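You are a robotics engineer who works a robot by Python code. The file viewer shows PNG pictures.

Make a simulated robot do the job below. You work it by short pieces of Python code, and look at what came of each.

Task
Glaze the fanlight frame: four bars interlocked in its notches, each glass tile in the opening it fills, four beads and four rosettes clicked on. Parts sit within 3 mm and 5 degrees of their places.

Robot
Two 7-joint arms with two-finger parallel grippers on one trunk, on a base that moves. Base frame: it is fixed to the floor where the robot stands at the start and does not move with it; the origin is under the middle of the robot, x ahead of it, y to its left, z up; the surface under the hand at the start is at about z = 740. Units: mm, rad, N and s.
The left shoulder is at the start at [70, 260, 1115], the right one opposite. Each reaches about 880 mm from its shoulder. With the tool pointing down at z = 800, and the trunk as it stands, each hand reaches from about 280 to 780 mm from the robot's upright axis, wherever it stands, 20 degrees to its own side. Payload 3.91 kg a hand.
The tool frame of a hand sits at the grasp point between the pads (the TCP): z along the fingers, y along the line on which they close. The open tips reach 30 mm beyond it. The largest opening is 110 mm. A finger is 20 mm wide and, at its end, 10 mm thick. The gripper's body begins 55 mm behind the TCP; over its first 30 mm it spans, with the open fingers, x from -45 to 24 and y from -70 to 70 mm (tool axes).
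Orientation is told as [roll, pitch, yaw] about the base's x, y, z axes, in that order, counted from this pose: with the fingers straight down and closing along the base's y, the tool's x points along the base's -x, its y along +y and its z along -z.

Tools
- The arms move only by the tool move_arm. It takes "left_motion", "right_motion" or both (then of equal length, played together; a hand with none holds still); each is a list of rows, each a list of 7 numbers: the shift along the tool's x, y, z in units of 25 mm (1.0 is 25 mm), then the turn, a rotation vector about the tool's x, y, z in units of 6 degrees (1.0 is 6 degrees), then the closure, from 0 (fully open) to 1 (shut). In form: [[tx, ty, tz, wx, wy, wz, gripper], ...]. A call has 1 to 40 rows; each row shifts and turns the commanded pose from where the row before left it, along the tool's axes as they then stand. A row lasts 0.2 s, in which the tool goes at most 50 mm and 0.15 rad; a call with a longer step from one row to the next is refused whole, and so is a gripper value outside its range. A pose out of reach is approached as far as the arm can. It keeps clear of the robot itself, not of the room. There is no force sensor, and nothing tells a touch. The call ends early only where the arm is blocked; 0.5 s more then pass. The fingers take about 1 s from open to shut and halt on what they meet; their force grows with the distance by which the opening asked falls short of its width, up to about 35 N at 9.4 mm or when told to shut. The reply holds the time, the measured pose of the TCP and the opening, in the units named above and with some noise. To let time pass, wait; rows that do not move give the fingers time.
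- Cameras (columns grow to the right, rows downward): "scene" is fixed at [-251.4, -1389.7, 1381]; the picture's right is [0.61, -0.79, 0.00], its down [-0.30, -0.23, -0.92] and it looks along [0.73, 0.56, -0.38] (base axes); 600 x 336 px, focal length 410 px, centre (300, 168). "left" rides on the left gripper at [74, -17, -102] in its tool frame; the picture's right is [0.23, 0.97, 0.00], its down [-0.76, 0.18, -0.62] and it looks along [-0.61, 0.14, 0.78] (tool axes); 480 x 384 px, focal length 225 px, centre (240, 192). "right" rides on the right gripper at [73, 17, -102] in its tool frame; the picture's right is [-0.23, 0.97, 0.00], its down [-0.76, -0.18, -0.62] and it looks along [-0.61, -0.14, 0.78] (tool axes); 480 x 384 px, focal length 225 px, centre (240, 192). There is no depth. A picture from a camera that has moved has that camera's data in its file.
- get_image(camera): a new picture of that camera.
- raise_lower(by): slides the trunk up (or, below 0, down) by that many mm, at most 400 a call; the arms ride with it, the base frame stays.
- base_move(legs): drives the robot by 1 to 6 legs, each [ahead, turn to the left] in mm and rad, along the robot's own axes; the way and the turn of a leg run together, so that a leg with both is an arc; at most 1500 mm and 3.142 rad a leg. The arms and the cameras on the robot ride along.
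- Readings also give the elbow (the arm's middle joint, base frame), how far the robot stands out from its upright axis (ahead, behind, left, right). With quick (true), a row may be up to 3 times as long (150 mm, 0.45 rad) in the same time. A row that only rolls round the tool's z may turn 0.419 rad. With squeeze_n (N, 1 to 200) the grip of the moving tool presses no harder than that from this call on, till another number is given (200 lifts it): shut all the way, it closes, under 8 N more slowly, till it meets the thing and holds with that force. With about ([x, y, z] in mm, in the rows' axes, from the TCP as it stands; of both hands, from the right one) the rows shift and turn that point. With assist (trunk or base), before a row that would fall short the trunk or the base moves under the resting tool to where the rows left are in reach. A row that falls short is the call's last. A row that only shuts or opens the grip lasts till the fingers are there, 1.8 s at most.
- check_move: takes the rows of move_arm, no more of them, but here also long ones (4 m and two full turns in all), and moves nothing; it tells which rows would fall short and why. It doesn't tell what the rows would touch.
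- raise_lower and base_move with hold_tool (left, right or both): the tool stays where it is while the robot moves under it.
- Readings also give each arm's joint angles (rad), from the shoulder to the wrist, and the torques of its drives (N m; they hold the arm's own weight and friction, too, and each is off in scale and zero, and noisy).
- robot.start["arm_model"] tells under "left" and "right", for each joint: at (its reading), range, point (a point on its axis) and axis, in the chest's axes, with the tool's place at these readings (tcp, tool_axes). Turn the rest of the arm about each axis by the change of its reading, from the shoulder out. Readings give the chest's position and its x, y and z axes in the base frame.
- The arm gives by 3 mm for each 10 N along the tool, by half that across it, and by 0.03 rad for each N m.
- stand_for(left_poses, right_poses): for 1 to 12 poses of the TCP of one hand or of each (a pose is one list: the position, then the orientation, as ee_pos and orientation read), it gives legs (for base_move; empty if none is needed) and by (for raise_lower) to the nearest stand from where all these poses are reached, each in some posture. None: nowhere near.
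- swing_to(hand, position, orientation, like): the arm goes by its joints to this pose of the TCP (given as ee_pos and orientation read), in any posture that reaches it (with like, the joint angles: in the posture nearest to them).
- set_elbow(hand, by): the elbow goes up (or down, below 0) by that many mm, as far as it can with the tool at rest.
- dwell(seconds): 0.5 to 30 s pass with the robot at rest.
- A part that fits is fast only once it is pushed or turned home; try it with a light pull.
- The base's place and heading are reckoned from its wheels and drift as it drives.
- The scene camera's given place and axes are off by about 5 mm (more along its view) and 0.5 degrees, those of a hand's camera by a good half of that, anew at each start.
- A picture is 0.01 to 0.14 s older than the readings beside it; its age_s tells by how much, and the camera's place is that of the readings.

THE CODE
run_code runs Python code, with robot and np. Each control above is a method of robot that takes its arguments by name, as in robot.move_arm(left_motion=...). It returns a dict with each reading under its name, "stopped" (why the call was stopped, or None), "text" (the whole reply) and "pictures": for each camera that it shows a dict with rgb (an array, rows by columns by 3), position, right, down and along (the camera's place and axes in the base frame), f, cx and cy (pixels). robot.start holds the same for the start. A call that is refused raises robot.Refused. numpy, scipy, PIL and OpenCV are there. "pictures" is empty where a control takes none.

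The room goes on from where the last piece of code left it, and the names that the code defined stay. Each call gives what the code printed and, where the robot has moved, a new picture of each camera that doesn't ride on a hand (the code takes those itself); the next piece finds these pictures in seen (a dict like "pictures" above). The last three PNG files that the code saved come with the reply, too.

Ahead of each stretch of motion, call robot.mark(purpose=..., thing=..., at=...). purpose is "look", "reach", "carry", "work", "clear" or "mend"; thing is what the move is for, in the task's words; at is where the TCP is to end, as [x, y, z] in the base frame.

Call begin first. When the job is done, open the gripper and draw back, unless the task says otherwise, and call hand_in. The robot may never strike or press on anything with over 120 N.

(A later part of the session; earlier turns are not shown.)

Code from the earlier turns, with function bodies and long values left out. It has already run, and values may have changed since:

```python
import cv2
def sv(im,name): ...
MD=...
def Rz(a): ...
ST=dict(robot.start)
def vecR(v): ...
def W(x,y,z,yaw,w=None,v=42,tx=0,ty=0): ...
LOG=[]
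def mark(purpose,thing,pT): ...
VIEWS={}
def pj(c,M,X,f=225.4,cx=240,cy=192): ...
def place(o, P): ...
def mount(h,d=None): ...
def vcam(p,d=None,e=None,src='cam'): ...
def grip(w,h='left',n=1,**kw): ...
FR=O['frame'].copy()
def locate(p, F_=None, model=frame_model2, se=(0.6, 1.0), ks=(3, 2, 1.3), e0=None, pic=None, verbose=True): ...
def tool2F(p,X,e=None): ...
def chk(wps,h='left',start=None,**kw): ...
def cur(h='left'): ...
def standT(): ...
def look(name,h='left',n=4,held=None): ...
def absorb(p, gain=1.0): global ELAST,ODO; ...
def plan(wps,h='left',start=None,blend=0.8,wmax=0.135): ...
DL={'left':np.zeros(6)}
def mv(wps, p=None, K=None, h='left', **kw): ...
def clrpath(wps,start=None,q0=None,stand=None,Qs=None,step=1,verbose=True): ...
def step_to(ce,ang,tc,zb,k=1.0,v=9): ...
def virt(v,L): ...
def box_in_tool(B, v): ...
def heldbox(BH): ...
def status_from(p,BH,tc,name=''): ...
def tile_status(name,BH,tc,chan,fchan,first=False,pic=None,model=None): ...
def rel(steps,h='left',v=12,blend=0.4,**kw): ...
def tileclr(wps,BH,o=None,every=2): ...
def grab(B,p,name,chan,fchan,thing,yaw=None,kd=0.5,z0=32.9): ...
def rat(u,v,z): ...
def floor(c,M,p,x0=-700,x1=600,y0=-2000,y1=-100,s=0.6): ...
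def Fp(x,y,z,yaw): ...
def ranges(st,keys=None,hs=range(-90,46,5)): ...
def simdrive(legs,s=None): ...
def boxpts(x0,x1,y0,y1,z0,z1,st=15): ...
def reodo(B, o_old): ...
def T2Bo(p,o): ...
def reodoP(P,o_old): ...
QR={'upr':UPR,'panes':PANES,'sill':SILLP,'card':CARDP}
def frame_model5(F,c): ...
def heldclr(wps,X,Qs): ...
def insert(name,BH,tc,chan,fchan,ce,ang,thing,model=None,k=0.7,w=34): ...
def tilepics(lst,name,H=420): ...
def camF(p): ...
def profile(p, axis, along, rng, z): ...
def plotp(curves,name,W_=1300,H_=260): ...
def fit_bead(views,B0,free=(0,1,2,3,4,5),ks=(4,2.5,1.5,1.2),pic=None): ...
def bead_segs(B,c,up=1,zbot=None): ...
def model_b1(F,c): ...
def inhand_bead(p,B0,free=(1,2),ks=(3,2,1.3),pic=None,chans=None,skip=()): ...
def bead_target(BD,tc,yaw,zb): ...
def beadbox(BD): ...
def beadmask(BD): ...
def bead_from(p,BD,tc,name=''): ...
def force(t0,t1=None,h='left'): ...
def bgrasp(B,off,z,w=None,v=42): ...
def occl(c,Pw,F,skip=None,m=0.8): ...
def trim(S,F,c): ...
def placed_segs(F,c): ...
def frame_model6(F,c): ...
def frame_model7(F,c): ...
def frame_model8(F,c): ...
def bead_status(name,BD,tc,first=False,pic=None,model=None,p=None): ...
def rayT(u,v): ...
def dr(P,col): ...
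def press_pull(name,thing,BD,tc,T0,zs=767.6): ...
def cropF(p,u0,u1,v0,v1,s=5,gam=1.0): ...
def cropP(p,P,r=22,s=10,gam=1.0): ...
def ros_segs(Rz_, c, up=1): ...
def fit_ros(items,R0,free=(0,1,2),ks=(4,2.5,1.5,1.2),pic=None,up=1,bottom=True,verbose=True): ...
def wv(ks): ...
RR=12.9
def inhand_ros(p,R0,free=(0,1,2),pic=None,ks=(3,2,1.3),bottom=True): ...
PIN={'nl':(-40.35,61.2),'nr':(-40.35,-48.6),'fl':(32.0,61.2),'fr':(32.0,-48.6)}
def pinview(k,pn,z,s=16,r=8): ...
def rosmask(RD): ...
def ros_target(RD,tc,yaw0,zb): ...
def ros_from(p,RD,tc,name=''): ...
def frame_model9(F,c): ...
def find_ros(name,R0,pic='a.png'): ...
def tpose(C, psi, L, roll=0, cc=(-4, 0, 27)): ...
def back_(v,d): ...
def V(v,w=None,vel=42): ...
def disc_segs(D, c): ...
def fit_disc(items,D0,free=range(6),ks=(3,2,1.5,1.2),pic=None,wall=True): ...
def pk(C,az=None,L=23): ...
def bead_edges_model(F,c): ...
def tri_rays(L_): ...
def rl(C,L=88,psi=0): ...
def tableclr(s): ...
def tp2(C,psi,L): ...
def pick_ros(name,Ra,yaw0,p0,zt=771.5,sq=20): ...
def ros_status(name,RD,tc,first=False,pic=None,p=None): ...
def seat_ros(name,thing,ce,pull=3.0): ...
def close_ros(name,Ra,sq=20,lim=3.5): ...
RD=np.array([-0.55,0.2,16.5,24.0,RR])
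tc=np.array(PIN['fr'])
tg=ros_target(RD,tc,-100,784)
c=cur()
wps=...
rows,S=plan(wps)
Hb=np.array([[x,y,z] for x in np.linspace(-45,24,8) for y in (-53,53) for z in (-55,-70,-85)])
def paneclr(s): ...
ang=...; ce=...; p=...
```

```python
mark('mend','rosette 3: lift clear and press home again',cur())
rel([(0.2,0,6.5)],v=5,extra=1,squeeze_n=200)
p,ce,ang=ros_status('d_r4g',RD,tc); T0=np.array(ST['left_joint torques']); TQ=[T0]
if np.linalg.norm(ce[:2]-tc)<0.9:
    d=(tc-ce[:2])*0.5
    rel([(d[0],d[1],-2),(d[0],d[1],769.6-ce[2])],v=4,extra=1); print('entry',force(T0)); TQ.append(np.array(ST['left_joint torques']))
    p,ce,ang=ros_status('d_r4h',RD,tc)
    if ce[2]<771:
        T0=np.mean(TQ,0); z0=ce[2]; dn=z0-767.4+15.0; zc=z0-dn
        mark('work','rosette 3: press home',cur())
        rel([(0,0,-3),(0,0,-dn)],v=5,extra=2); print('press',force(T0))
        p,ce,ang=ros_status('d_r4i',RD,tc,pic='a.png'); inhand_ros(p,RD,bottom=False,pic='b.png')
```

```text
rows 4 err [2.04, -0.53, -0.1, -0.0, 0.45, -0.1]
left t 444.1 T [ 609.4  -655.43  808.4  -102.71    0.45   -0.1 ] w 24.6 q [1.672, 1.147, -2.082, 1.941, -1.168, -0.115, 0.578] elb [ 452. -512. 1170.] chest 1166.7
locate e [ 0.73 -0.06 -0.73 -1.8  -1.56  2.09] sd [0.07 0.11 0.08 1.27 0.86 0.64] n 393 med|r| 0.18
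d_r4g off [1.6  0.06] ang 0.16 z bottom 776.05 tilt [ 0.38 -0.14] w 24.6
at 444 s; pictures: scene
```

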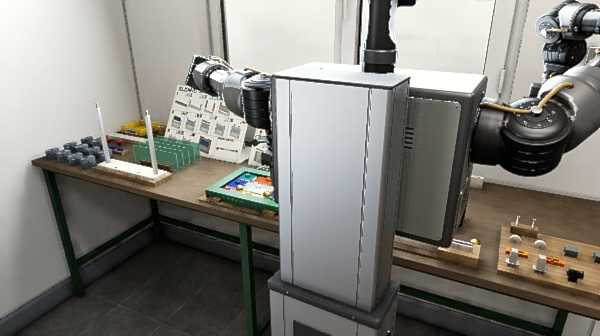

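```python
rel([(-0.9,0,-2.0)],v=4,extra=1)
p,ce,ang=ros_status('d_r4g2',RD,tc); T0=np.array(ST['left_joint torques']); TQ=[T0]
def enter_press(name,thing,ce,over=15.0):
    global T0,zc
    T0=np.array(ST['left_joint torques']); d=(tc-ce[:2])*0.5
    rel([(d[0],d[1],-1.5),(d[0],d[1],769.6-ce[2])],v=4,extra=1); print('entry',force(T0)); T1=np.array(ST['left_joint torques'])
    p,ce,ang=ros_status(name+'_in',RD,tc)
    if ce[2]<771:
        T0=(T0+T1)/2; z0=ce[2]; dn=z0-767.4+over; zc=z0-dn
        mark('work',thing+': press home',cur())
        rel([(0,0,-3),(0,0,-dn)],v=5,extra=2); print('press',force(T0))
        p,ce,ang=ros_status(name+'_pr',RD,tc,pic='a.png'); inhand_ros(p,RD,bottom=False,pic='b.png')
    return p,ce,ang
if np.linalg.norm(ce[:2]-tc)<0.85: p,ce,ang=enter_press('d_r4x','rosette 3',ce)
```

```text
rows 3 err [-1.04, 0.06, -1.9, 0.0, 0.47, 0.01]
left t 444.9 T [ 607.46 -655.38  804.5  -102.71    0.47    0.01] w 24.6 q [1.663, 1.148, -2.084, 1.943, -1.162, -0.122, 0.578] elb [ 451. -513. 1170.] chest 1166.7
locate e [ 1.51 -0.21 -0.38 -1.63 -2.15  0.99] sd [0.06 0.1  0.08 1.24 0.8  0.58] n 396 med|r| 0.16
d_r4g2 off [-0.12  0.34] ang 0.12 z bottom 773.18 tilt [ 0.5  -0.08] w 24.6
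rows 3 err [-1.01, 0.09, 1.78, 0.0, 0.47, 0.01]
left t 445.6 T [ 606.52 -655.47  802.7  -102.71    0.47    0.01] w 24.6 q [1.656, 1.145, -2.084, 1.939, -1.157, -0.126, 0.576] elb [ 451. -513. 1166.] chest 1166.7
entry [-0.1  -0.41 -0.52  0.03  0.02 -0.01]
locate e [ 1.24  0.24 -0.58 -0.38 -1.69  1.49] sd [0.06 0.09 0.08 1.24 0.78 0.56] n 390 med|r| 0.17
d_r4x_in off [-0.34 -0.26] ang 0.13 z bottom 770.63 tilt [ 0.42 -0.08] w 24.6
rows 7 err [0.68, 0.25, 14.33, 0.0, 0.58, -0.01]
left t 447.0 T [ 607.19 -655.21  798.8  -102.71    0.58   -0.01] w 24.6 q [1.639, 1.14, -2.08, 1.918, -1.145, -0.126, 0.562] elb [ 455. -513. 1165.] chest 1166.2
press [  4.5   -1.65 -33.76  -0.16  -0.25   0.05]
locate e [ 1.48 -0.66 -0.07 -0.29 -1.68  2.39] sd [0.06 0.09 0.08 1.26 0.77 0.6 ] n 385 med|r| 0.19
d_r4x_pr off [-0.26 -0.31] ang 0.16 z bottom 767.44 tilt [ 0.56 -0.08] w 24.6
rosette [-0.67  0.17 17.49 24.   12.9 ] n 49 rms 0.34
at 447 s; pictures: scene, a.png, b.png
```

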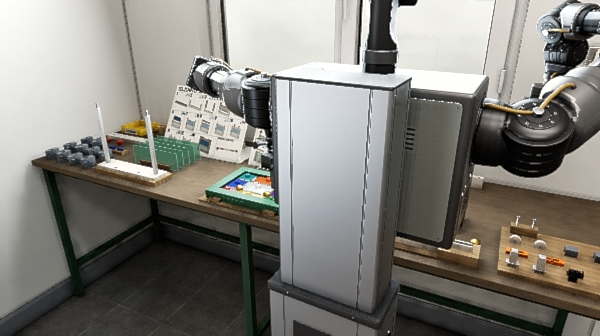

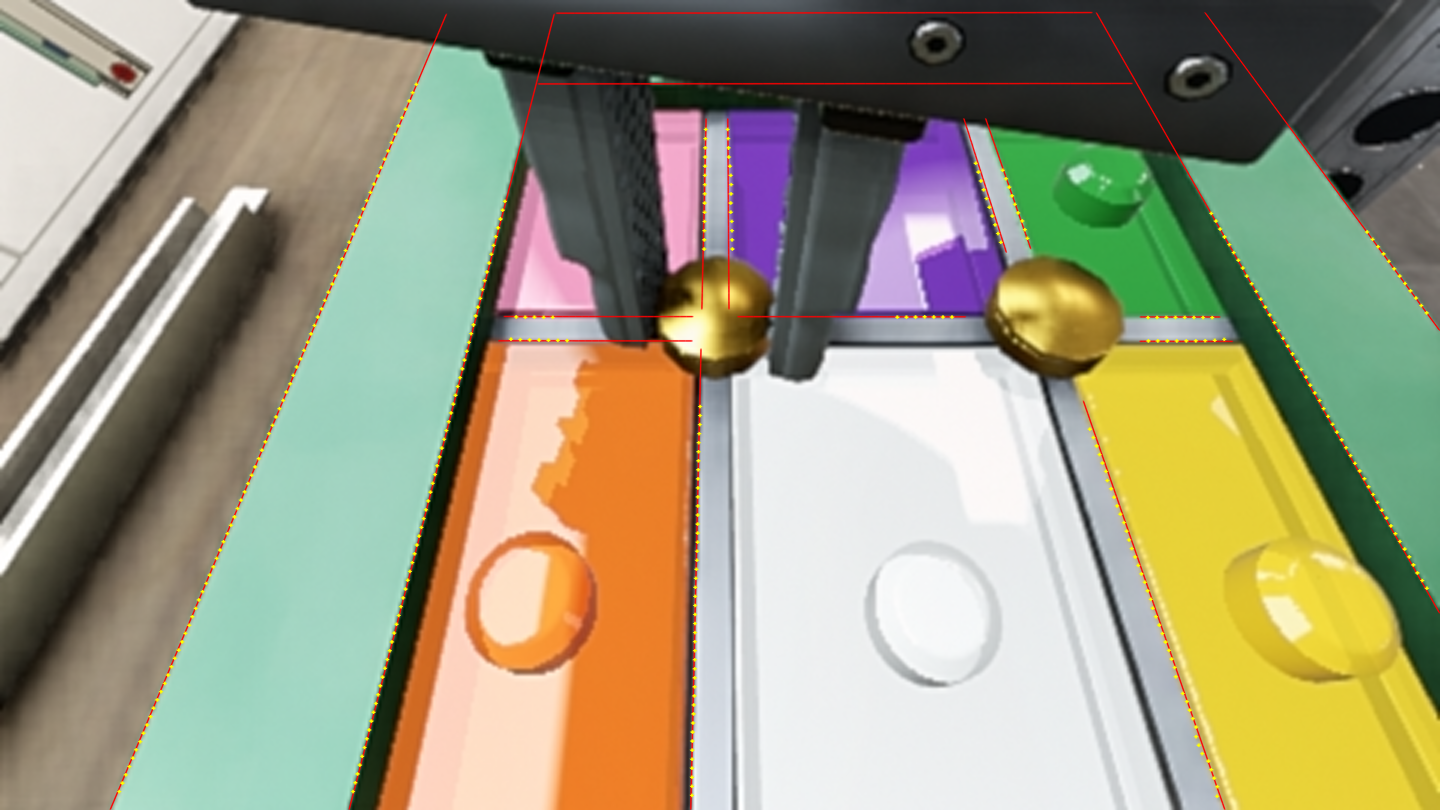

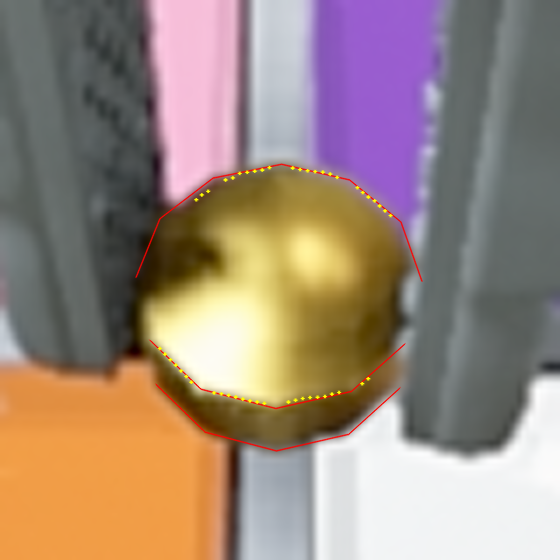

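```python
mark('work','rosette 3: light pull to check the click',cur())
up=ce[2]-zc+2.8
rel([(0,0,9),(0,0,up)],v=6,extra=2); print('pull',force(T0),'up',up)
p,ce,ang=ros_status('d_r4y',RD,tc,pic='a.png')
```

```text
rows 6 err [1.83, 0.8, -15.94, 0.0, 0.39, 0.15]
left t 448.4 T [ 609.03 -654.41  800.7  -102.71    0.39    0.15] w 24.6 q [1.648, 1.145, -2.072, 1.93, -1.161, -0.122, 0.571] elb [ 453. -512. 1168.] chest 1166.6
pull [ 1.98  2.34  3.06 -0.2  -0.06  0.05] up 17.84214221570112
locate e [ 1.04 -0.37  0.83 -0.35 -1.75  0.81] sd [0.06 0.09 0.08 1.25 0.78 0.59] n 384 med|r| 0.16
d_r4y off [0.71 0.17] ang 0.08 z bottom 769.96 tilt [0.39 0.05] w 24.6
at 448 s; pictures: scene, a.png
```

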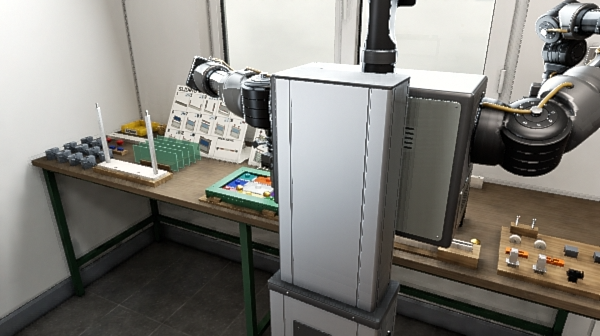

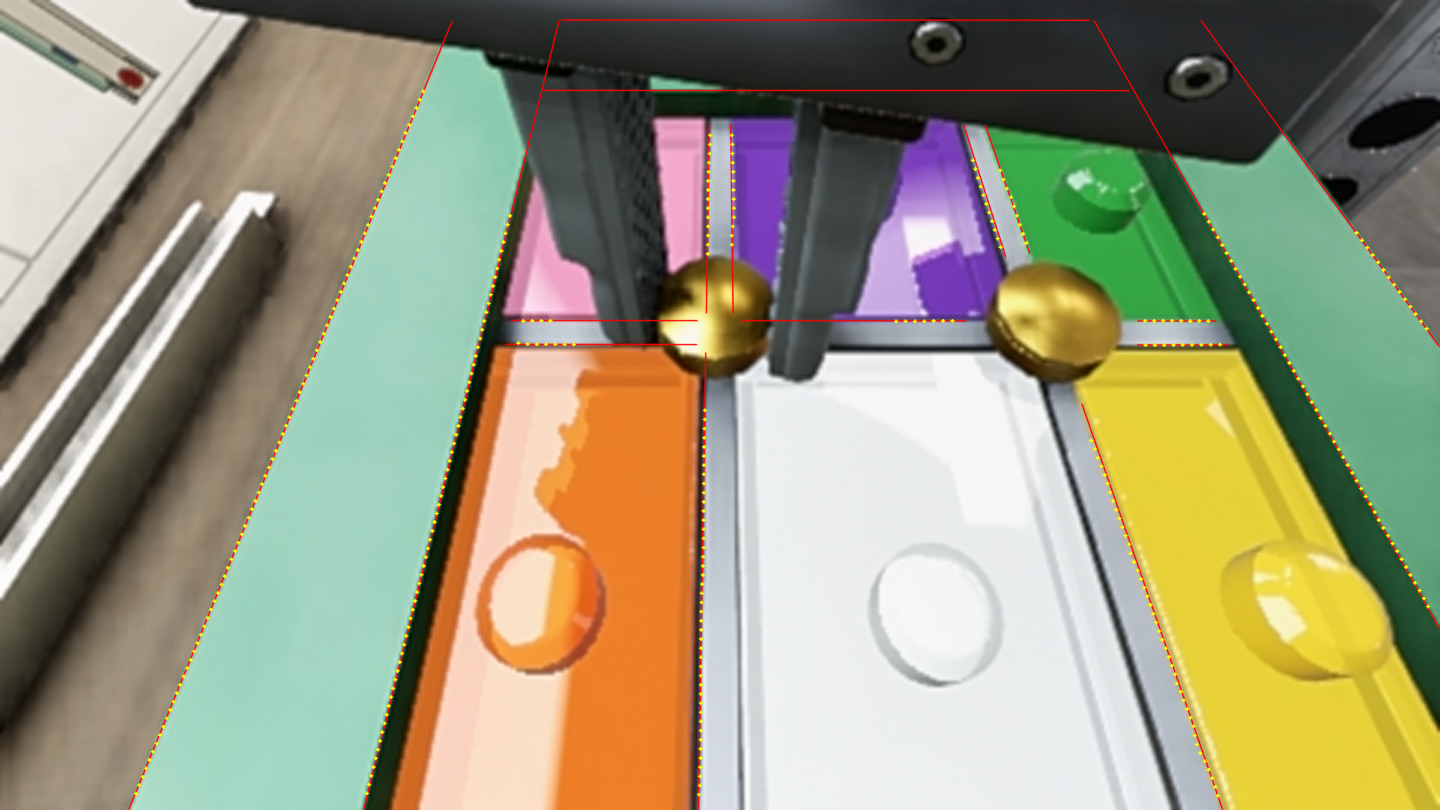

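```python
mark('mend','rosette 3: grip it higher so the fingertips clear the bar',cur())
grip(30)
p=look('d_r4z',held=rosmask(RD)); locate(p,se=(1.5,1.5,0.9,2,2,3),ks=(2.5,1.5,1.2),model=frame_model9); print(tool2F(p,[[0,0,0]]))
Rf=inhand_ros(p,[RD[0],RD[1]-0.5,17,26.2,RR],pic='a.png',bottom=False); print(tool2F(p,[[Rf[0],Rf[1],Rf[3]]]))
grip(0)
p=look('d_r4z2',held=rosmask(RD)); locate(p,se=(1.5,1.5,0.9,2,2,3),ks=(2.5,1.5,1.2),model=frame_model9); print(tool2F(p,[[0,0,0]]))
Rg=inhand_ros(p,Rf,pic='b.png',bottom=False); print(tool2F(p,[[Rg[0],Rg[1],Rg[3]]]),tc)
```

```text
left t 449.2 T [ 609.24 -654.36  801.1  -102.71    0.39    0.15] w 29.8 q [1.648, 1.145, -2.07, 1.93, -1.161, -0.122, 0.569] elb [ 454. -514. 1166.] chest 1166.6
locate e [ 1.08 -0.28  0.82 -0.11 -1.95  1.23] sd [0.06 0.1  0.08 1.25 0.79 0.59] n 368 med|r| 0.17
[[ 32.94 -47.98 802.35]]
rosette [-1.67 -0.84 17.74 26.2  12.9 ] n 65 rms 0.42
[[ 31.73 -49.23 776.14]]
left t 450.0 T [ 608.9  -654.08  801.   -102.71    0.39    0.15] w 24.9 q [1.648, 1.145, -2.072, 1.93, -1.162, -0.122, 0.569] elb [ 454. -514. 1166.] chest 1166.6
locate e [ 1.09 -0.27  0.84 -0.48 -1.17  1.65] sd [0.06 0.1  0.08 1.27 0.8  0.62] n 386 med|r| 0.17
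[[ 32.64 -47.69 802.27]]
rosette [-1.72  0.25 18.36 26.2  12.9 ] n 50 rms 0.34
[[ 32.44 -49.24 776.05]] [ 32.  -48.6]
at 450 s; pictures: scene, a.png, b.png
```

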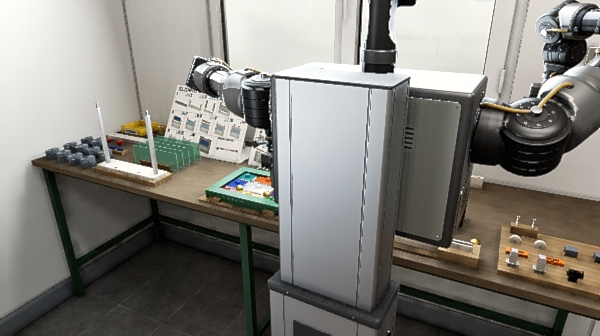

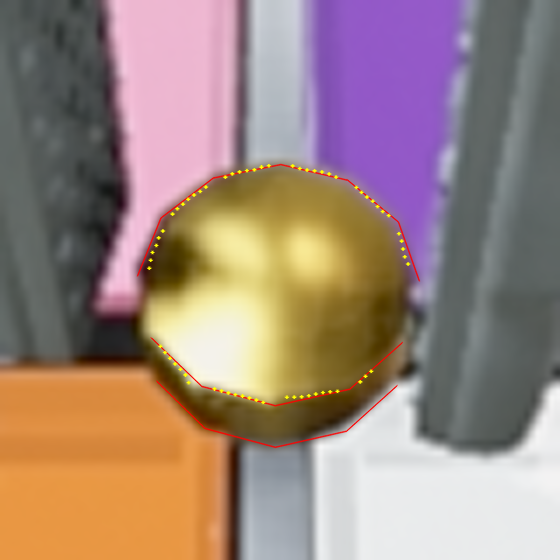

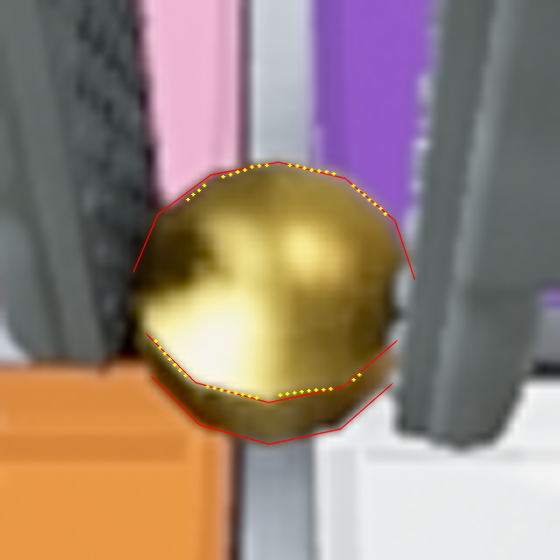

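```python
def ringfit(name,pn,free,z0=775.0,bottom=False,pic=None,ph=0.8):
    p=VIEWS[name]; q=dict(p); q['mask']=np.zeros((384,480),np.uint8); c,M=mount('left')
    for s in (-1,1):
        P=[[x,s*(p['w']/2+y),z] for x in (-11,11) for (y,z) in [(-0.3,32),(10,32),(17,8),(19,-50),(-0.3,-50)]]
        cv2.fillConvexPoly(q['mask'],cv2.convexHull(np.round(pj(c,M,P)).astype(np.int32)),1)
    P=place(FR[:3],[*PIN[pn],z0]); R,rms=fit_ros([(q,*vcam(p,None,p['e'],'avg'))],[P[0],P[1],ph,z0,RR],free=free,ks=(3,2,1.3),bottom=bottom,verbose=False,pic=pic)
    d=(R[:2]-P[:2])@Rz(np.deg2rad(FR[2]))[:2,:2]; print(name,pn,'dxy',d.round(2),'ring z %.2f'%R[3],'phi %.1f'%R[2],'rms %.2f'%rms); return R
for nm in ['d_r4_pr','d_r4_pu','d_r4x_pr','d_r4y','d_r4z','d_r4z2']:
    ringfit(nm,'fr',(2,3),z0=776); ringfit(nm,'fr',(0,1,2,3),z0=776)
for nm in ['d_r4d','d_r4x_pr','d_r4z']:
    ringfit(nm,'nr',(2,3)); ringfit(nm,'nr',(0,1,2,3))
for nm in ['d_r1q','d_r1v']: ringfit(nm,'nl',(2,3))
for nm in ['d_r2_pr','d_r2_pu']: ringfit(nm,'nr',(2,3)); ringfit(nm,'nl',(2,3))
sv(np.vstack([np.hstack([cropF(VIEWS[k],195,285,180,265,5,0.7) for k in ks]) for ks in (['d_r4x_pr','d_r4y','d_r4z'],['d_r4z2','d_r1v','d_r2_pu'])]),'a.png')
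```

```text
d_r4_pr fr dxy [0. 0.] ring z 776.41 phi 1.1 rms 0.54
d_r4_pr fr dxy [-0.32 -1.5 ] ring z 773.82 phi 0.5 rms 0.28
d_r4_pu fr dxy [0. 0.] ring z 778.20 phi 1.6 rms 0.45
d_r4_pu fr dxy [-0.43 -1.24] ring z 775.94 phi 0.3 rms 0.29
d_r4x_pr fr dxy [0. 0.] ring z 776.38 phi 1.3 rms 0.47
d_r4x_pr fr dxy [-0.34 -1.51] ring z 773.71 phi 0.5 rms 0.29
d_r4y fr dxy [0. 0.] ring z 777.70 phi -0.8 rms 0.56
d_r4y fr dxy [ 0.67 -0.94] ring z 776.39 phi 0.7 rms 0.32
d_r4z fr dxy [0. 0.] ring z 777.14 phi -0.4 rms 0.56
d_r4z fr dxy [-0.29 -1.51] ring z 774.67 phi -0.2 rms 0.37
d_r4z2 fr dxy [0. 0.] ring z 776.82 phi -1.4 rms 0.51
d_r4z2 fr dxy [ 0.41 -1.28] ring z 774.97 phi -0.4 rms 0.32
d_r4d nr dxy [0. 0.] ring z 775.99 phi 0.6 rms 0.46
d_r4d nr dxy [-0.63 -1.24] ring z 774.19 phi 0.6 rms 0.24
d_r4x_pr nr dxy [0. 0.] ring z 775.94 phi -0.0 rms 0.59
d_r4x_pr nr dxy [-0.76 -1.32] ring z 774.14 phi 0.8 rms 0.42
d_r4z nr dxy [0. 0.] ring z 775.68 phi 0.8 rms 0.48
d_r4z nr dxy [-0.62 -0.98] ring z 774.30 phi 0.2 rms 0.40
d_r1q nl dxy [0. 0.] ring z 775.90 phi -0.1 rms 0.36
d_r1v nl dxy [0. 0.] ring z 775.90 phi -0.2 rms 0.37
d_r2_pr nr dxy [0. 0.] ring z 775.47 phi -0.1 rms 0.38
d_r2_pr nl dxy [0. 0.] ring z 775.60 phi 0.6 rms 0.56
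d_r2_pu nr dxy [0. 0.] ring z 775.46 phi -0.3 rms 0.39
d_r2_pu nl dxy [0. 0.] ring z 775.59 phi 0.6 rms 0.60
at 450 s; pictures: a.png
```

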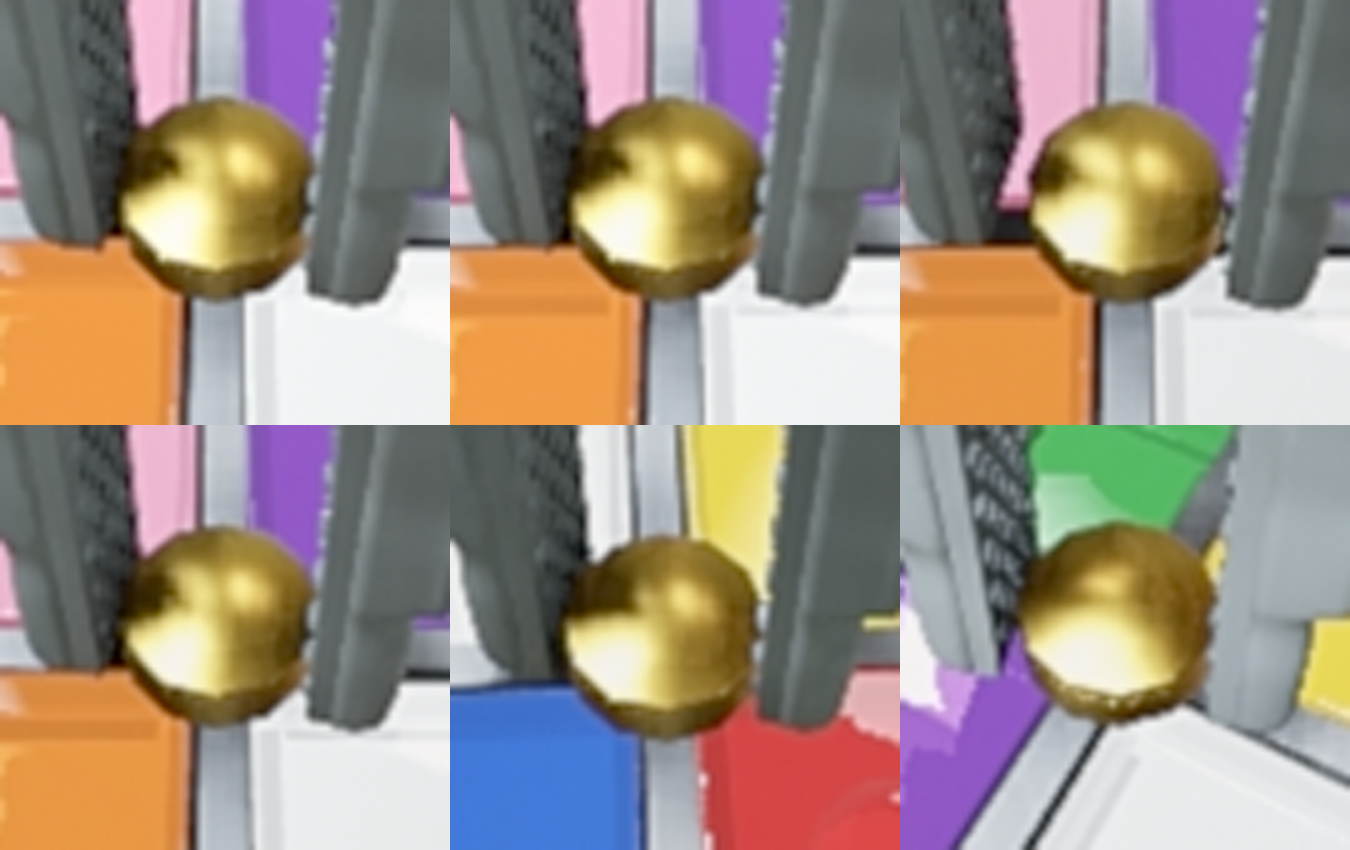

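```python
RD=np.array([-1.4,0.25,18.0,25.7,RR]); p=VIEWS['d_r4z2']; ce,ang=ros_from(p,RD,tc)
T0=np.array(ST['left_joint torques']); z0=ce[2]; dn=12.5; zc=z0-dn
mark('work','rosette 3: press home',cur())
rel([(-0.3,0,-3),(-0.3,0,-dn)],v=5,extra=2); print('press',force(T0))
p,ce,ang=ros_status('d_r4A',RD,tc,pic='a.png'); inhand_ros(p,RD,bottom=False,pic='b.png'); ringfit('d_r4A','fr',(2,3),z0=776); ringfit('d_r4A','fr',(0,1,2,3),z0=776); print(tool2F(p,[[0,0,0]]))
```

```text
off [ 0.5  -0.28] ang -1.35 z bottom 768.56 tilt [0.38 0.09] w 24.9
rows 6 err [-0.37, -0.66, 10.6, 0.0, 0.7, -0.04]
left t 451.3 T [ 608.23 -654.74  799.1  -102.71    0.7    -0.04] w 24.9 q [1.634, 1.141, -2.068, 1.92, -1.154, -0.129, 0.562] elb [ 454. -513. 1162.] chest 1167.5
press [  1.1   -3.26 -26.64  -0.16  -0.28   0.09]
locate e [ 0.68 -0.08 -0.47 -0.76 -0.55  1.41] sd [0.06 0.09 0.08 1.25 0.77 0.59] n 385 med|r| 0.18
d_r4A off [-0.34 -0.55] ang -1.46 z bottom 765.79 tilt [ 0.69 -0.06] w 24.9
rosette [-2.03  0.35 17.98 25.7  12.9 ] n 51 rms 0.35
d_r4A fr dxy [0. 0.] ring z 776.09 phi -0.5 rms 0.50
d_r4A fr dxy [-0.39 -1.26] ring z 773.83 phi -0.1 rms 0.34
[[ 31.7  -48.14 799.5 ]]
at 451 s; pictures: scene, a.png, b.png
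```

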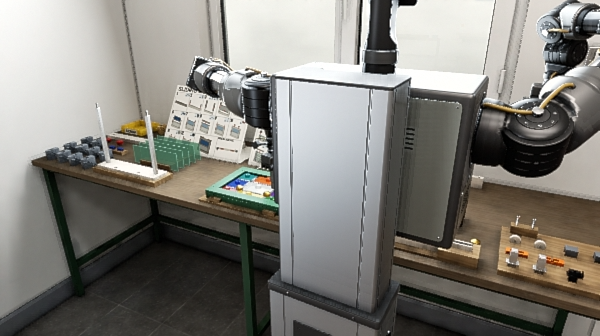

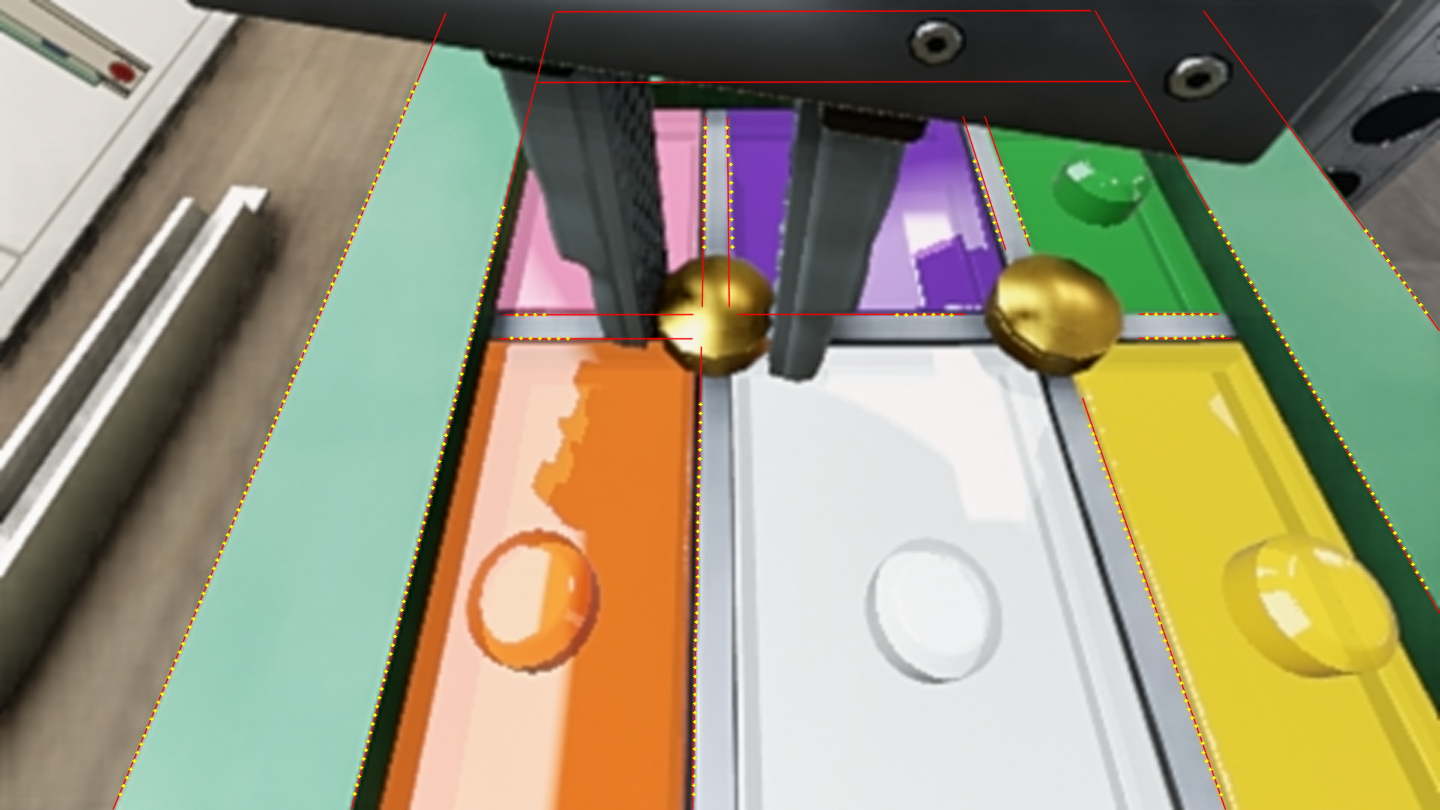

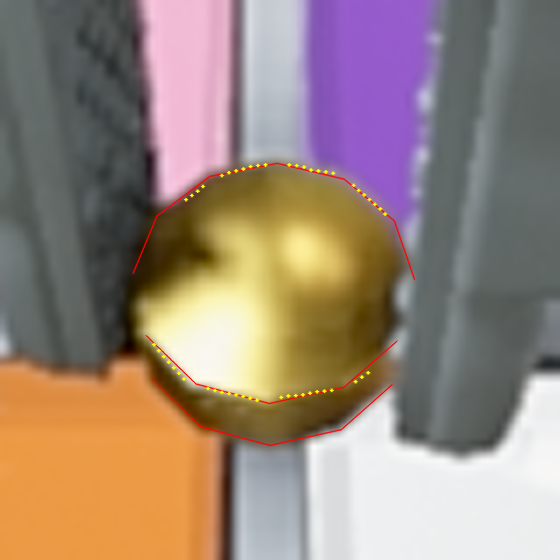

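```python
import inspect
print(force(T0))
mark('work','rosette 3: light pull to check the click',cur())
rel([(0,0,7),(0,0,9.9)],v=5,extra=2); print('unl',force(T0))
p,ce,ang=ros_status('d_r5A',RD,tc)
rel([(0,0,1.2)],v=3,extra=2); print('pull1',force(T0))
p,ce,ang=ros_status('d_r5B',RD,tc,pic='a.png')
print(ringfit('d_r5A','fr',(2,3)), ringfit('d_r5B','fr',(2,3)))
```

```text
[  1.1   -3.26 -26.64  -0.16  -0.28   0.09]
rows 5 err [0.02, 0.1, -9.9, -0.06, 0.55, 0.11]
left t 452.4 T [ 608.25 -654.64  799.1  -102.77    0.55    0.11] w 24.8 q [1.635, 1.147, -2.065, 1.929, -1.159, -0.129, 0.565] elb [ 451. -514. 1163.] chest 1164.9
unl [ 1.97  1.51 -4.11 -0.05 -0.04 -0.  ]
locate e [ 1.55 -0.39  0.25 -0.87 -1.29  1.27] sd [0.06 0.09 0.07 1.25 0.77 0.58] n 386 med|r| 0.18
d_r5A off [-0.34 -0.58] ang -1.47 z bottom 765.77 tilt [0.51 0.03] w 24.8
rows 4 err [0.0, 0.0, -1.2, 0.0, 0.55, 0.11]
left t 453.3 T [ 608.25 -654.64  799.1  -102.77    0.55    0.11] w 24.8 q [1.635, 1.147, -2.065, 1.93, -1.159, -0.129, 0.567] elb [ 451. -514. 1163.] chest 1165.0
pull1 [-1.8   0.92  0.82 -0.03 -0.18  0.05]
locate e [ 1.56 -0.42  0.29 -0.94 -1.32  1.42] sd [0.06 0.09 0.07 1.25 0.76 0.58] n 384 med|r| 0.18
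d_r5B off [-0.36 -0.57] ang -1.44 z bottom 765.76 tilt [0.5  0.02] w 24.8
d_r5A fr dxy [0. 0.] ring z 776.03 phi -0.2 rms 0.52
d_r5B fr dxy [0. 0.] ring z 776.00 phi -0.1 rms 0.50
[ 608.76 -655.52   -0.23  776.03   12.9 ] [ 608.76 -655.52   -0.07  776.     12.9 ]
at 453 s; pictures: scene, a.png
```

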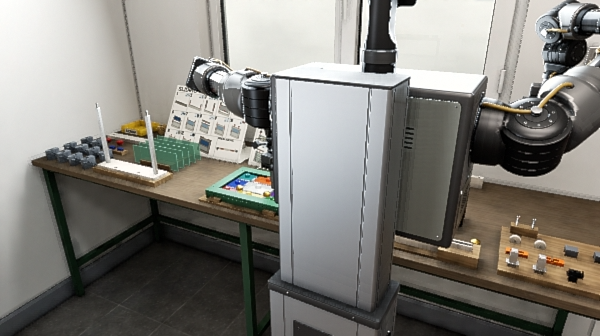

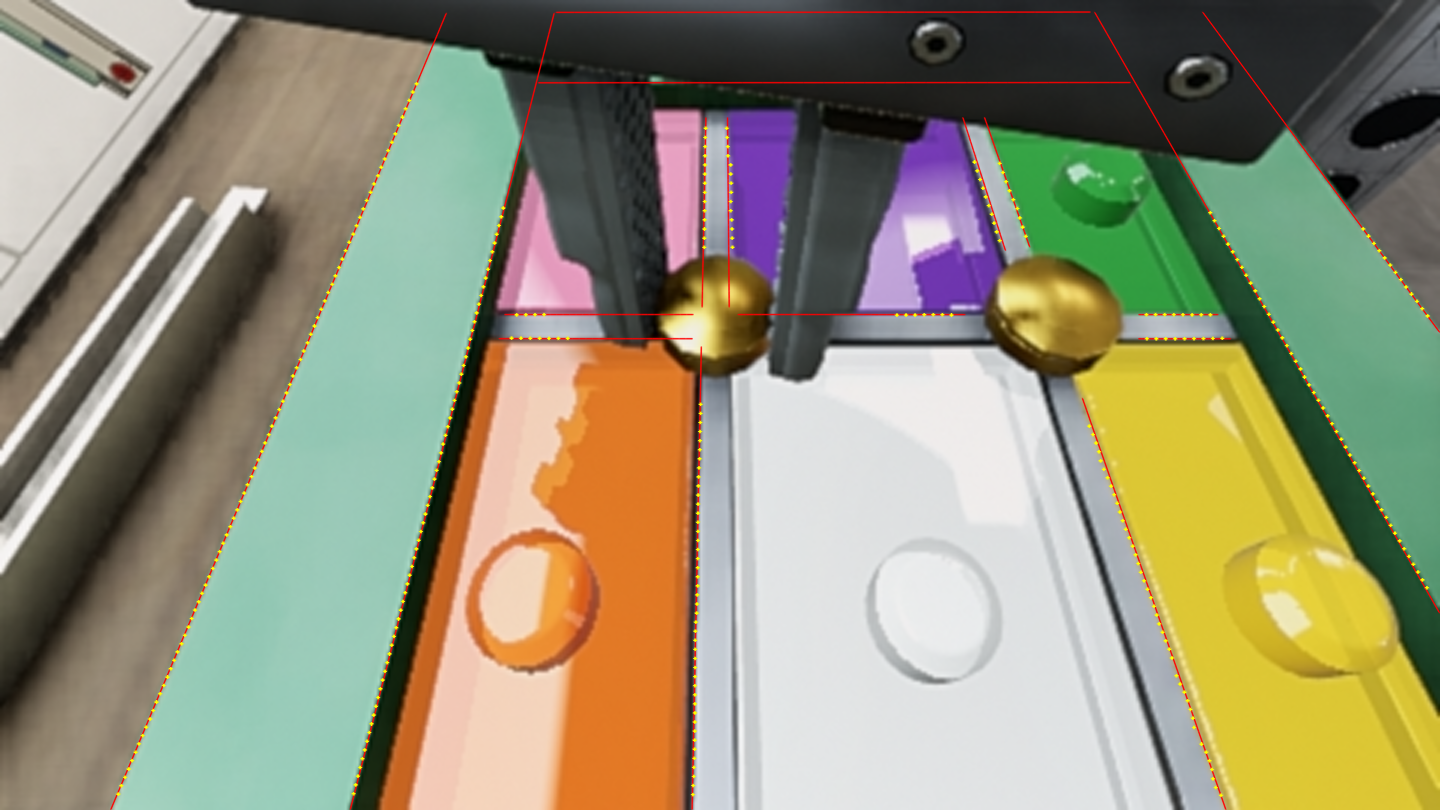

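```python
rel([(0,0,1.0)],v=3,extra=2); print('pull2',force(T0))
p,ce,ang=ros_status('d_r5C',RD,tc)
ringfit('d_r5C','fr',(2,3))
if ce[2]<766.1:
    rel([(0,0,0.8)],v=3,extra=2); print('pull3',force(T0))
    p,ce,ang=ros_status('d_r5D',RD,tc,pic='a.png')
    ringfit('d_r5D','fr',(2,3))
print(DL)
```

```text
rows 4 err [0.02, 0.1, -1.0, -0.0, 0.24, 0.01]
left t 454.2 T [ 608.28 -654.55  799.1  -102.77    0.24    0.01] w 24.8 q [1.641, 1.143, -2.084, 1.929, -1.141, -0.129, 0.565] elb [ 454. -512. 1166.] chest 1168.9
pull2 [-1.76  3.58  5.8  -0.08 -0.09  0.03]
locate e [ 0.62  0.02  0.08 -0.23 -0.1   0.95] sd [0.06 0.09 0.08 1.26 0.77 0.58] n 384 med|r| 0.18
d_r5C off [-0.37 -0.56] ang -1.45 z bottom 765.81 tilt [0.31 0.03] w 24.8
d_r5C fr dxy [0. 0.] ring z 776.00 phi 0.0 rms 0.49
rows 4 err [0.0, 0.0, -0.8, 0.0, 0.26, 0.12]
left t 455.1 T [ 608.28 -654.55  799.1  -102.77    0.26    0.12] w 24.8 q [1.641, 1.143, -2.084, 1.929, -1.141, -0.129, 0.564] elb [ 454. -512. 1166.] chest 1168.9
pull3 [-1.65  3.56  4.88 -0.03 -0.05  0.02]
locate e [ 0.68  0.01  0.12 -0.7  -0.81  0.95] sd [0.06 0.09 0.07 1.24 0.76 0.58] n 385 med|r| 0.19
d_r5D off [-0.37 -0.58] ang -1.44 z bottom 765.80 tilt [0.28 0.05] w 24.8
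d_r5D fr dxy [0. 0.] ring z 776.00 phi 0.1 rms 0.49
{'left': array([-1.22,  0.98, -2.38,  0.01, -0.33, -0.01])}
at 455 s; pictures: scene, a.png
```

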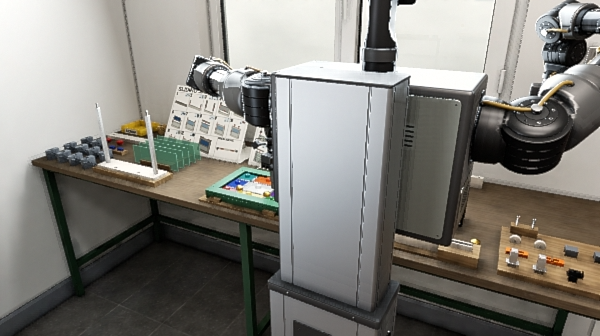

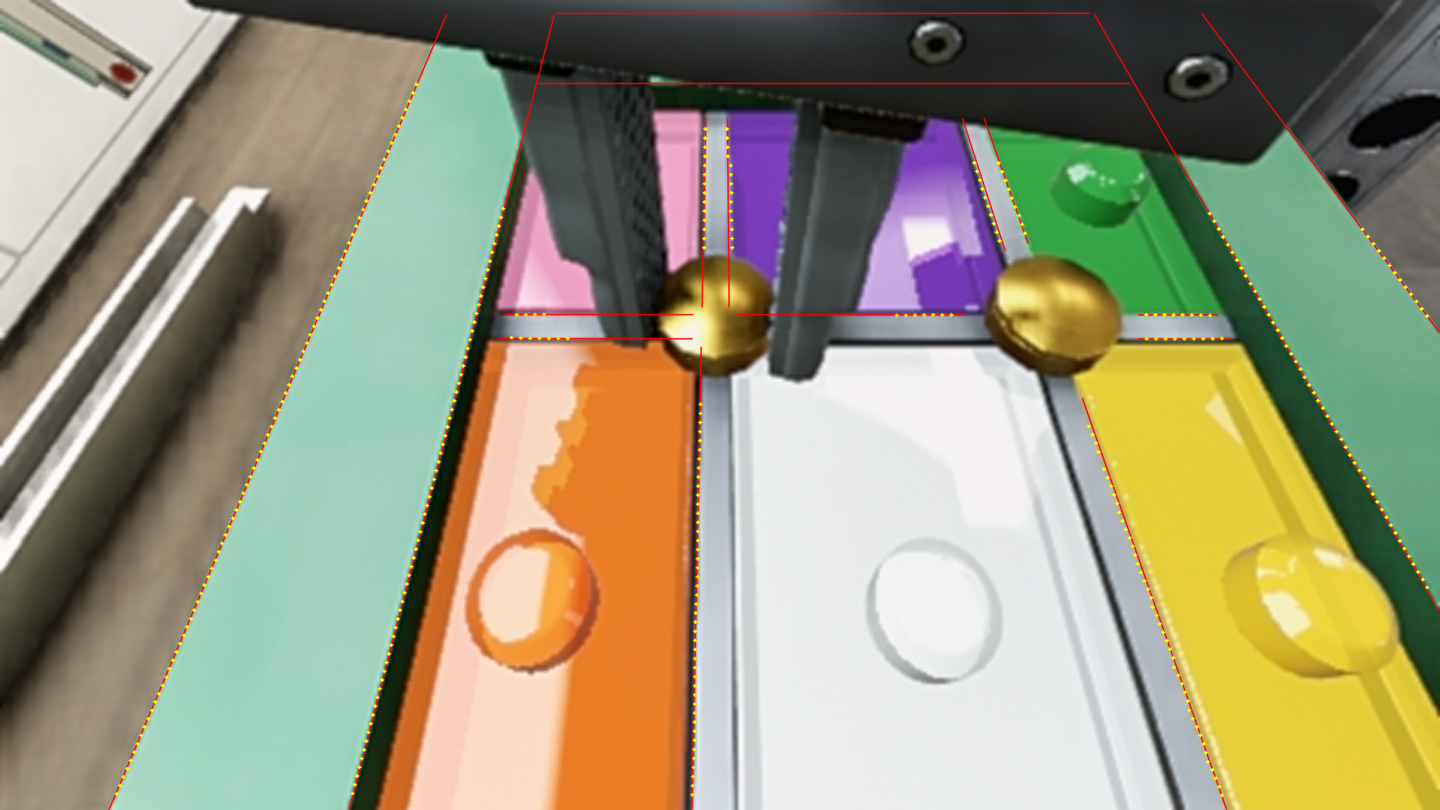

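```python
for i,(h,S_,c_,q_) in list(enumerate(LOG))[-48:]:
    print(i,h,np.round(S_,1).tolist(),np.round(q_,2).tolist())
print(list(VIEWS.keys())[-45:])
print(standT(), np.rad2deg(standT()[2]), cur(), ST['left_joint angles'])
print(MD['left']['rg'])
```

```text
159 left [591.6, -472.0, 816.7, -179.6, 0.0, 0.0, 0.0] [1.63, 0.83, -2.14, 1.23, -1.07, 0.2, -1.38]
160 left [461.6, -412.8, 796.0, -106.3, 0.0, 0.0, 38.0] [1.57, 1.2, -2.0, 1.44, -1.14, 0.06, -0.3]
161 left [461.7, -411.2, 771.3, -106.3, 0.0, 0.0, 38.0] [1.5, 1.17, -2.0, 1.4, -1.08, 0.06, -0.3]
162 left [534.4, -548.1, 815.6, -105.1, 0.0, 0.0, 0.0] [1.58, 0.99, -1.92, 1.69, -1.23, -0.04, 0.17]
163 left [534.4, -547.9, 807.4, -105.1, 0.0, 0.0, 0.0] [1.55, 0.98, -1.92, 1.68, -1.21, -0.05, 0.16]
164 left [534.5, -547.8, 798.9, -105.4, 0.0, 0.0, 0.0] [1.56, 0.97, -1.95, 1.68, -1.19, -0.05, 0.16]
165 left [534.9, -548.6, 790.0, -105.4, 0.0, 0.0, 0.0] [1.55, 0.97, -1.95, 1.67, -1.18, -0.06, 0.16]
166 left [534.2, -549.2, 812.6, -105.4, 0.0, 0.0, 0.0] [1.55, 0.98, -1.94, 1.68, -1.18, -0.05, 0.16]
167 left [534.3, -549.0, 800.8, -105.5, 0.0, 0.0, 0.0] [1.56, 0.98, -1.94, 1.68, -1.19, -0.05, 0.16]
168 left [534.3, -548.0, 806.8, -105.4, 0.0, 0.0, 0.0] [1.57, 0.98, -1.94, 1.69, -1.2, -0.04, 0.17]
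169 left [533.0, -548.4, 801.7, -105.5, 0.0, 0.0, 0.0] [1.55, 0.98, -1.94, 1.68, -1.19, -0.05, 0.16]
170 left [533.9, -548.2, 790.7, -105.5, 0.0, 0.0, 0.0] [1.54, 0.98, -1.94, 1.67, -1.18, -0.06, 0.16]
171 left [534.2, -547.8, 809.9, -105.4, 0.0, 0.0, 0.0] [1.55, 0.98, -1.93, 1.68, -1.19, -0.06, 0.16]
172 left [463.5, -303.0, 797.0, -167.0, 0.0, 0.0, 38.0] [1.54, 1.01, -2.19, 0.81, -1.07, 0.42, -1.7]
173 left [462.5, -303.7, 771.9, -177.0, 0.0, 0.0, 38.0] [1.46, 0.99, -2.15, 0.75, -1.03, 0.43, -1.88]
174 left [537.3, -656.0, 815.1, -163.9, 0.0, 0.0, 0.0] [1.6, 0.82, -1.98, 1.93, -1.2, -0.11, -0.47]
175 left [441.2, -401.6, 819.4, -174.0, 3.8, -35.8, 44.0] [1.47, 1.62, -2.0, 1.77, -0.42, -0.06, -1.66]
176 left [485.5, -381.0, 798.1, -93.5, -23.0, 1.4, 40.0] [1.46, 0.79, -2.46, 0.51, -1.16, 1.12, -0.51]
177 left [484.4, -388.7, 773.0, -93.0, -23.0, 1.2, 40.0] [1.4, 0.81, -2.33, 0.52, -1.17, 1.02, -0.52]
178 left [457.5, -366.0, 763.6, -180.0, 0.0, -88.0, 0.0] [0.35, 1.02, -1.69, 0.63, 1.38, 0.3, -1.17]
179 left [457.9, -368.0, 753.4, -180.3, -0.4, -87.9, 0.0] [0.28, 0.99, -1.5, 0.61, 1.33, 0.42, -1.21]
180 left [474.2, -367.4, 797.0, -183.0, 0.0, 0.0, 38.0] [1.34, 1.13, -1.61, 1.1, -1.3, 0.03, -1.91]
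181 left [472.5, -366.9, 771.2, -181.5, 0.0, 0.0, 38.0] [1.28, 1.1, -1.62, 1.05, -1.24, 0.04, -1.9]
182 left [536.7, -656.2, 814.1, -163.9, 0.0, 0.0, 0.0] [1.56, 0.84, -1.9, 1.92, -1.25, -0.13, -0.49]
183 left [537.2, -656.3, 807.4, -163.9, 0.0, 0.0, 0.0] [1.54, 0.84, -1.9, 1.93, -1.24, -0.14, -0.49]
184 left [536.0, -656.7, 802.1, -164.0, 0.0, 0.0, 0.0] [1.52, 0.84, -1.9, 1.92, -1.23, -0.16, -0.49]
185 left [537.0, -657.4, 790.0, -163.9, 0.0, 0.0, 0.0] [1.52, 0.84, -1.9, 1.91, -1.23, -0.16, -0.5]
186 left [536.2, -657.2, 809.5, -163.9, 0.0, 0.0, 0.0] [1.52, 0.84, -1.9, 1.92, -1.23, -0.16, -0.5]
187 left [680.0, -780.0, 905.0, -85.0, 0.0, 0.0, 40.0] [1.8, 0.34, -2.0, 1.56, -1.23, 0.22, 1.04]
188 left [791.0, -1075.0, 885.0, -90.0, 0.0, 0.0, 40.0] [1.7, -0.06, -1.99, 1.03, -1.27, 0.32, 1.15]
189 left [794.4, -1089.4, 802.0, -94.0, 0.0, 0.0, 42.0] [1.55, -0.14, -2.08, 0.87, -1.16, 0.3, 1.04]
190 left [793.3, -1090.9, 771.4, -94.9, 0.0, 0.0, 42.0] [1.48, -0.17, -2.12, 0.78, -1.12, 0.3, 1.0]
191 left [608.7, -654.9, 816.0, -102.7, 0.0, 0.0, 0.0] [1.76, 1.14, -2.17, 1.96, -1.16, -0.09, 0.59]
192 left [608.6, -655.5, 808.2, -102.8, 0.0, 0.0, 0.0] [1.73, 1.14, -2.17, 1.95, -1.13, -0.11, 0.58]
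193 left [607.7, -655.1, 805.1, -102.8, 0.0, 0.0, 0.0] [1.72, 1.13, -2.17, 1.95, -1.12, -0.11, 0.58]
194 left [607.4, -654.5, 800.5, -102.7, 0.0, 0.0, 0.0] [1.66, 1.14, -2.1, 1.94, -1.15, -0.12, 0.57]
195 left [608.1, -653.8, 789.5, -102.7, 0.0, 0.0, 0.0] [1.65, 1.14, -2.09, 1.92, -1.14, -0.13, 0.57]
196 left [607.5, -655.5, 808.7, -102.7, 0.0, 0.0, 0.0] [1.66, 1.14, -2.09, 1.94, -1.15, -0.13, 0.57]
197 left [607.4, -654.9, 808.5, -102.7, 0.0, 0.0, 0.0] [1.67, 1.15, -2.08, 1.94, -1.17, -0.12, 0.58]
198 left [608.5, -655.4, 806.4, -102.7, 0.0, 0.0, 0.0] [1.66, 1.15, -2.08, 1.94, -1.16, -0.12, 0.58]
199 left [607.5, -655.6, 800.9, -102.7, 0.0, 0.0, 0.0] [1.66, 1.14, -2.08, 1.94, -1.16, -0.13, 0.58]
200 left [606.5, -655.5, 784.5, -102.7, 0.0, 0.0, 0.0] [1.64, 1.14, -2.08, 1.92, -1.14, -0.13, 0.56]
201 left [607.2, -655.2, 816.6, -102.7, 0.0, 0.0, 0.0] [1.65, 1.14, -2.07, 1.93, -1.16, -0.12, 0.57]
202 left [608.6, -654.1, 788.5, -102.7, 0.0, 0.0, 0.0] [1.63, 1.14, -2.07, 1.92, -1.15, -0.13, 0.56]
203 left [608.2, -654.7, 809.0, -102.7, 0.0, 0.0, 0.0] [1.64, 1.15, -2.06, 1.93, -1.16, -0.13, 0.56]
204 left [608.3, -654.6, 800.3, -102.8, 0.0, 0.0, 0.0] [1.64, 1.15, -2.06, 1.93, -1.16, -0.13, 0.57]
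205 left [608.3, -654.6, 800.1, -102.8, 0.0, 0.0, 0.0] [1.64, 1.14, -2.08, 1.93, -1.14, -0.13, 0.56]
206 left [608.3, -654.5, 799.9, -102.8, 0.0, 0.0, 0.0] [1.64, 1.14, -2.08, 1.93, -1.14, -0.13, 0.56]
['d_r1t', 'd_r1u', 'd_r1v', 'd_r2', 'd_r2b', 'd_r2c', 'd_r2d', 'd_r2e', 'd_r2f', 'd_r2g', 'd_r2h', 'd_r2i', 'd_r2j', 'd_r2k', 'd_r2l', 'd_r2mb', 'd_r2mc', 'd_r2n', 'd_r2o', 'd_r2_in', 'd_r2_pr', 'd_r2_pu', 'e_r2', 'd_r4', 'd_r4a', 'd_r4b', 'd_r4c', 'd_r4d', 'd_r4e', 'd_r4f', 'd_r4_in', 'd_r4_pr', 'd_r4_pu', 'd_r4g', 'd_r4g2', 'd_r4x_in', 'd_r4x_pr', 'd_r4y', 'd_r4z', 'd_r4z2', 'd_r4A', 'd_r5A', 'd_r5B', 'd_r5C', 'd_r5D']
(np.float64(181.69195979310638), np.float64(-1101.7410212565294), np.float64(-0.03669003127667118), 1168.9) -2.102183942356246 [ 608.28 -654.55  799.1  -102.77    0.26    0.12] [1.641, 1.143, -2.084, 1.929, -1.141, -0.129, 0.564]
[[-1.15  2.97]
 [-0.4   2.57]
 [-2.57  2.57]
 [ 0.03  2.51]
 [-1.47  1.47]
 [-2.01  2.01]
 [-3.    3.  ]]
at 455 s; pictures: none, as the robot has not moved
```

```python
res=[]
for k,p in VIEWS.items():
    try:
        c,M=vcam(p,None,p.get('e'),'avg')
        X=np.array([[592,-1303,746.]])
        uv=pj(c,M,X,p['f'],p['cx'],p['cy'])[0]; d=np.linalg.norm(X[0]-c); dep=(X[0]-c)@np.array(M)[2] if np.array(M).shape==(3,3) else 0
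        if 0<uv[0]<480 and 0<uv[1]<384: res.append((round(d),k,np.round(uv).tolist(),p['hand'],np.round(c).tolist()))
    except Exception as e: pass
for r in sorted(res)[:25]: print(r)
print(ST.keys())
print({k:v for k,v in ST.items() if 'stand' in k or 'out' in k})
```

```text
(189, 'pk2d', [31.0, 104.0], 'left', [706.0, -1289.0, 896.0])
(189, 'pk2g', [31.0, 104.0], 'left', [705.0, -1289.0, 896.0])
(213, 'pk1', [65.0, 103.0], 'left', [705.0, -1289.0, 925.0])
(275, 'd_b3c', [202.0, 296.0], 'left', [573.0, -1058.0, 869.0])
(275, 'd_b3d', [202.0, 297.0], 'left', [573.0, -1058.0, 869.0])
(288, 'd_b3b', [204.0, 271.0], 'left', [572.0, -1060.0, 899.0])
(288, 'tmp', [204.0, 271.0], 'left', [572.0, -1060.0, 899.0])
(311, 'pk0', [129.0, 86.0], 'left', [701.0, -1307.0, 1037.0])
(362, 'd_b3', [208.0, 236.0], 'left', [571.0, -1028.0, 981.0])
(365, 'd_r4c', [36.0, 303.0], 'left', [780.0, -1016.0, 868.0])
(366, 'd_r4b', [34.0, 304.0], 'left', [781.0, -1015.0, 868.0])
(370, 'd_b4e', [131.0, 166.0], 'left', [765.0, -1142.0, 1030.0])
(376, 'd_r4a', [50.0, 275.0], 'left', [781.0, -1017.0, 901.0])
(380, 'd_b4', [143.0, 178.0], 'left', [756.0, -1117.0, 1034.0])
(421, 'd_r4', [77.0, 228.0], 'left', [772.0, -1004.0, 981.0])
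(484, 'd_b2b', [47.0, 342.0], 'left', [771.0, -871.0, 868.0])
(484, 'd_b2c', [47.0, 342.0], 'left', [771.0, -871.0, 868.0])
(489, 'c1', [415.0, 198.0], 'left', [763.0, -953.0, 1040.0])
(495, 'd_b2', [67.0, 321.0], 'left', [767.0, -867.0, 900.0])
(588, 'd_b4f', [76.0, 256.0], 'left', [682.0, -796.0, 1029.0])
(650, 'e_r2', [136.0, 305.0], 'left', [655.0, -709.0, 1003.0])
(699, 'e_b1', [49.0, 275.0], 'left', [562.0, -667.0, 1035.0])
(714, 'r1', [243.0, 255.0], 'right', [293.0, -807.0, 1164.0])
(715, 'r2', [245.0, 255.0], 'right', [292.0, -808.0, 1165.0])
(738, 'd_r5A', [230.0, 384.0], 'left', [607.0, -580.0, 897.0])
dict_keys(['stopped', 'text', 'time', 'left_ee_pos', 'left_orientation', 'left_width', 'left_joint angles', 'left_joint torques', 'left_elbow', 'right_ee_pos', 'right_orientation', 'right_width', 'right_joint angles', 'right_joint torques', 'right_elbow', 'trunk travel left (down, up)', 'robot x, y, heading', 'stands out', 'chest position', 'chest axes', 'pictures', 'arm_model', "left joints allow a turn about the tool's z of"])
{'stands out': [625.0, 284.0, 672.0, 514.0], "left joints allow a turn about the tool's z of": [3.491, -2.443]}
at 455 s; pictures: none, as the robot has not moved
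```

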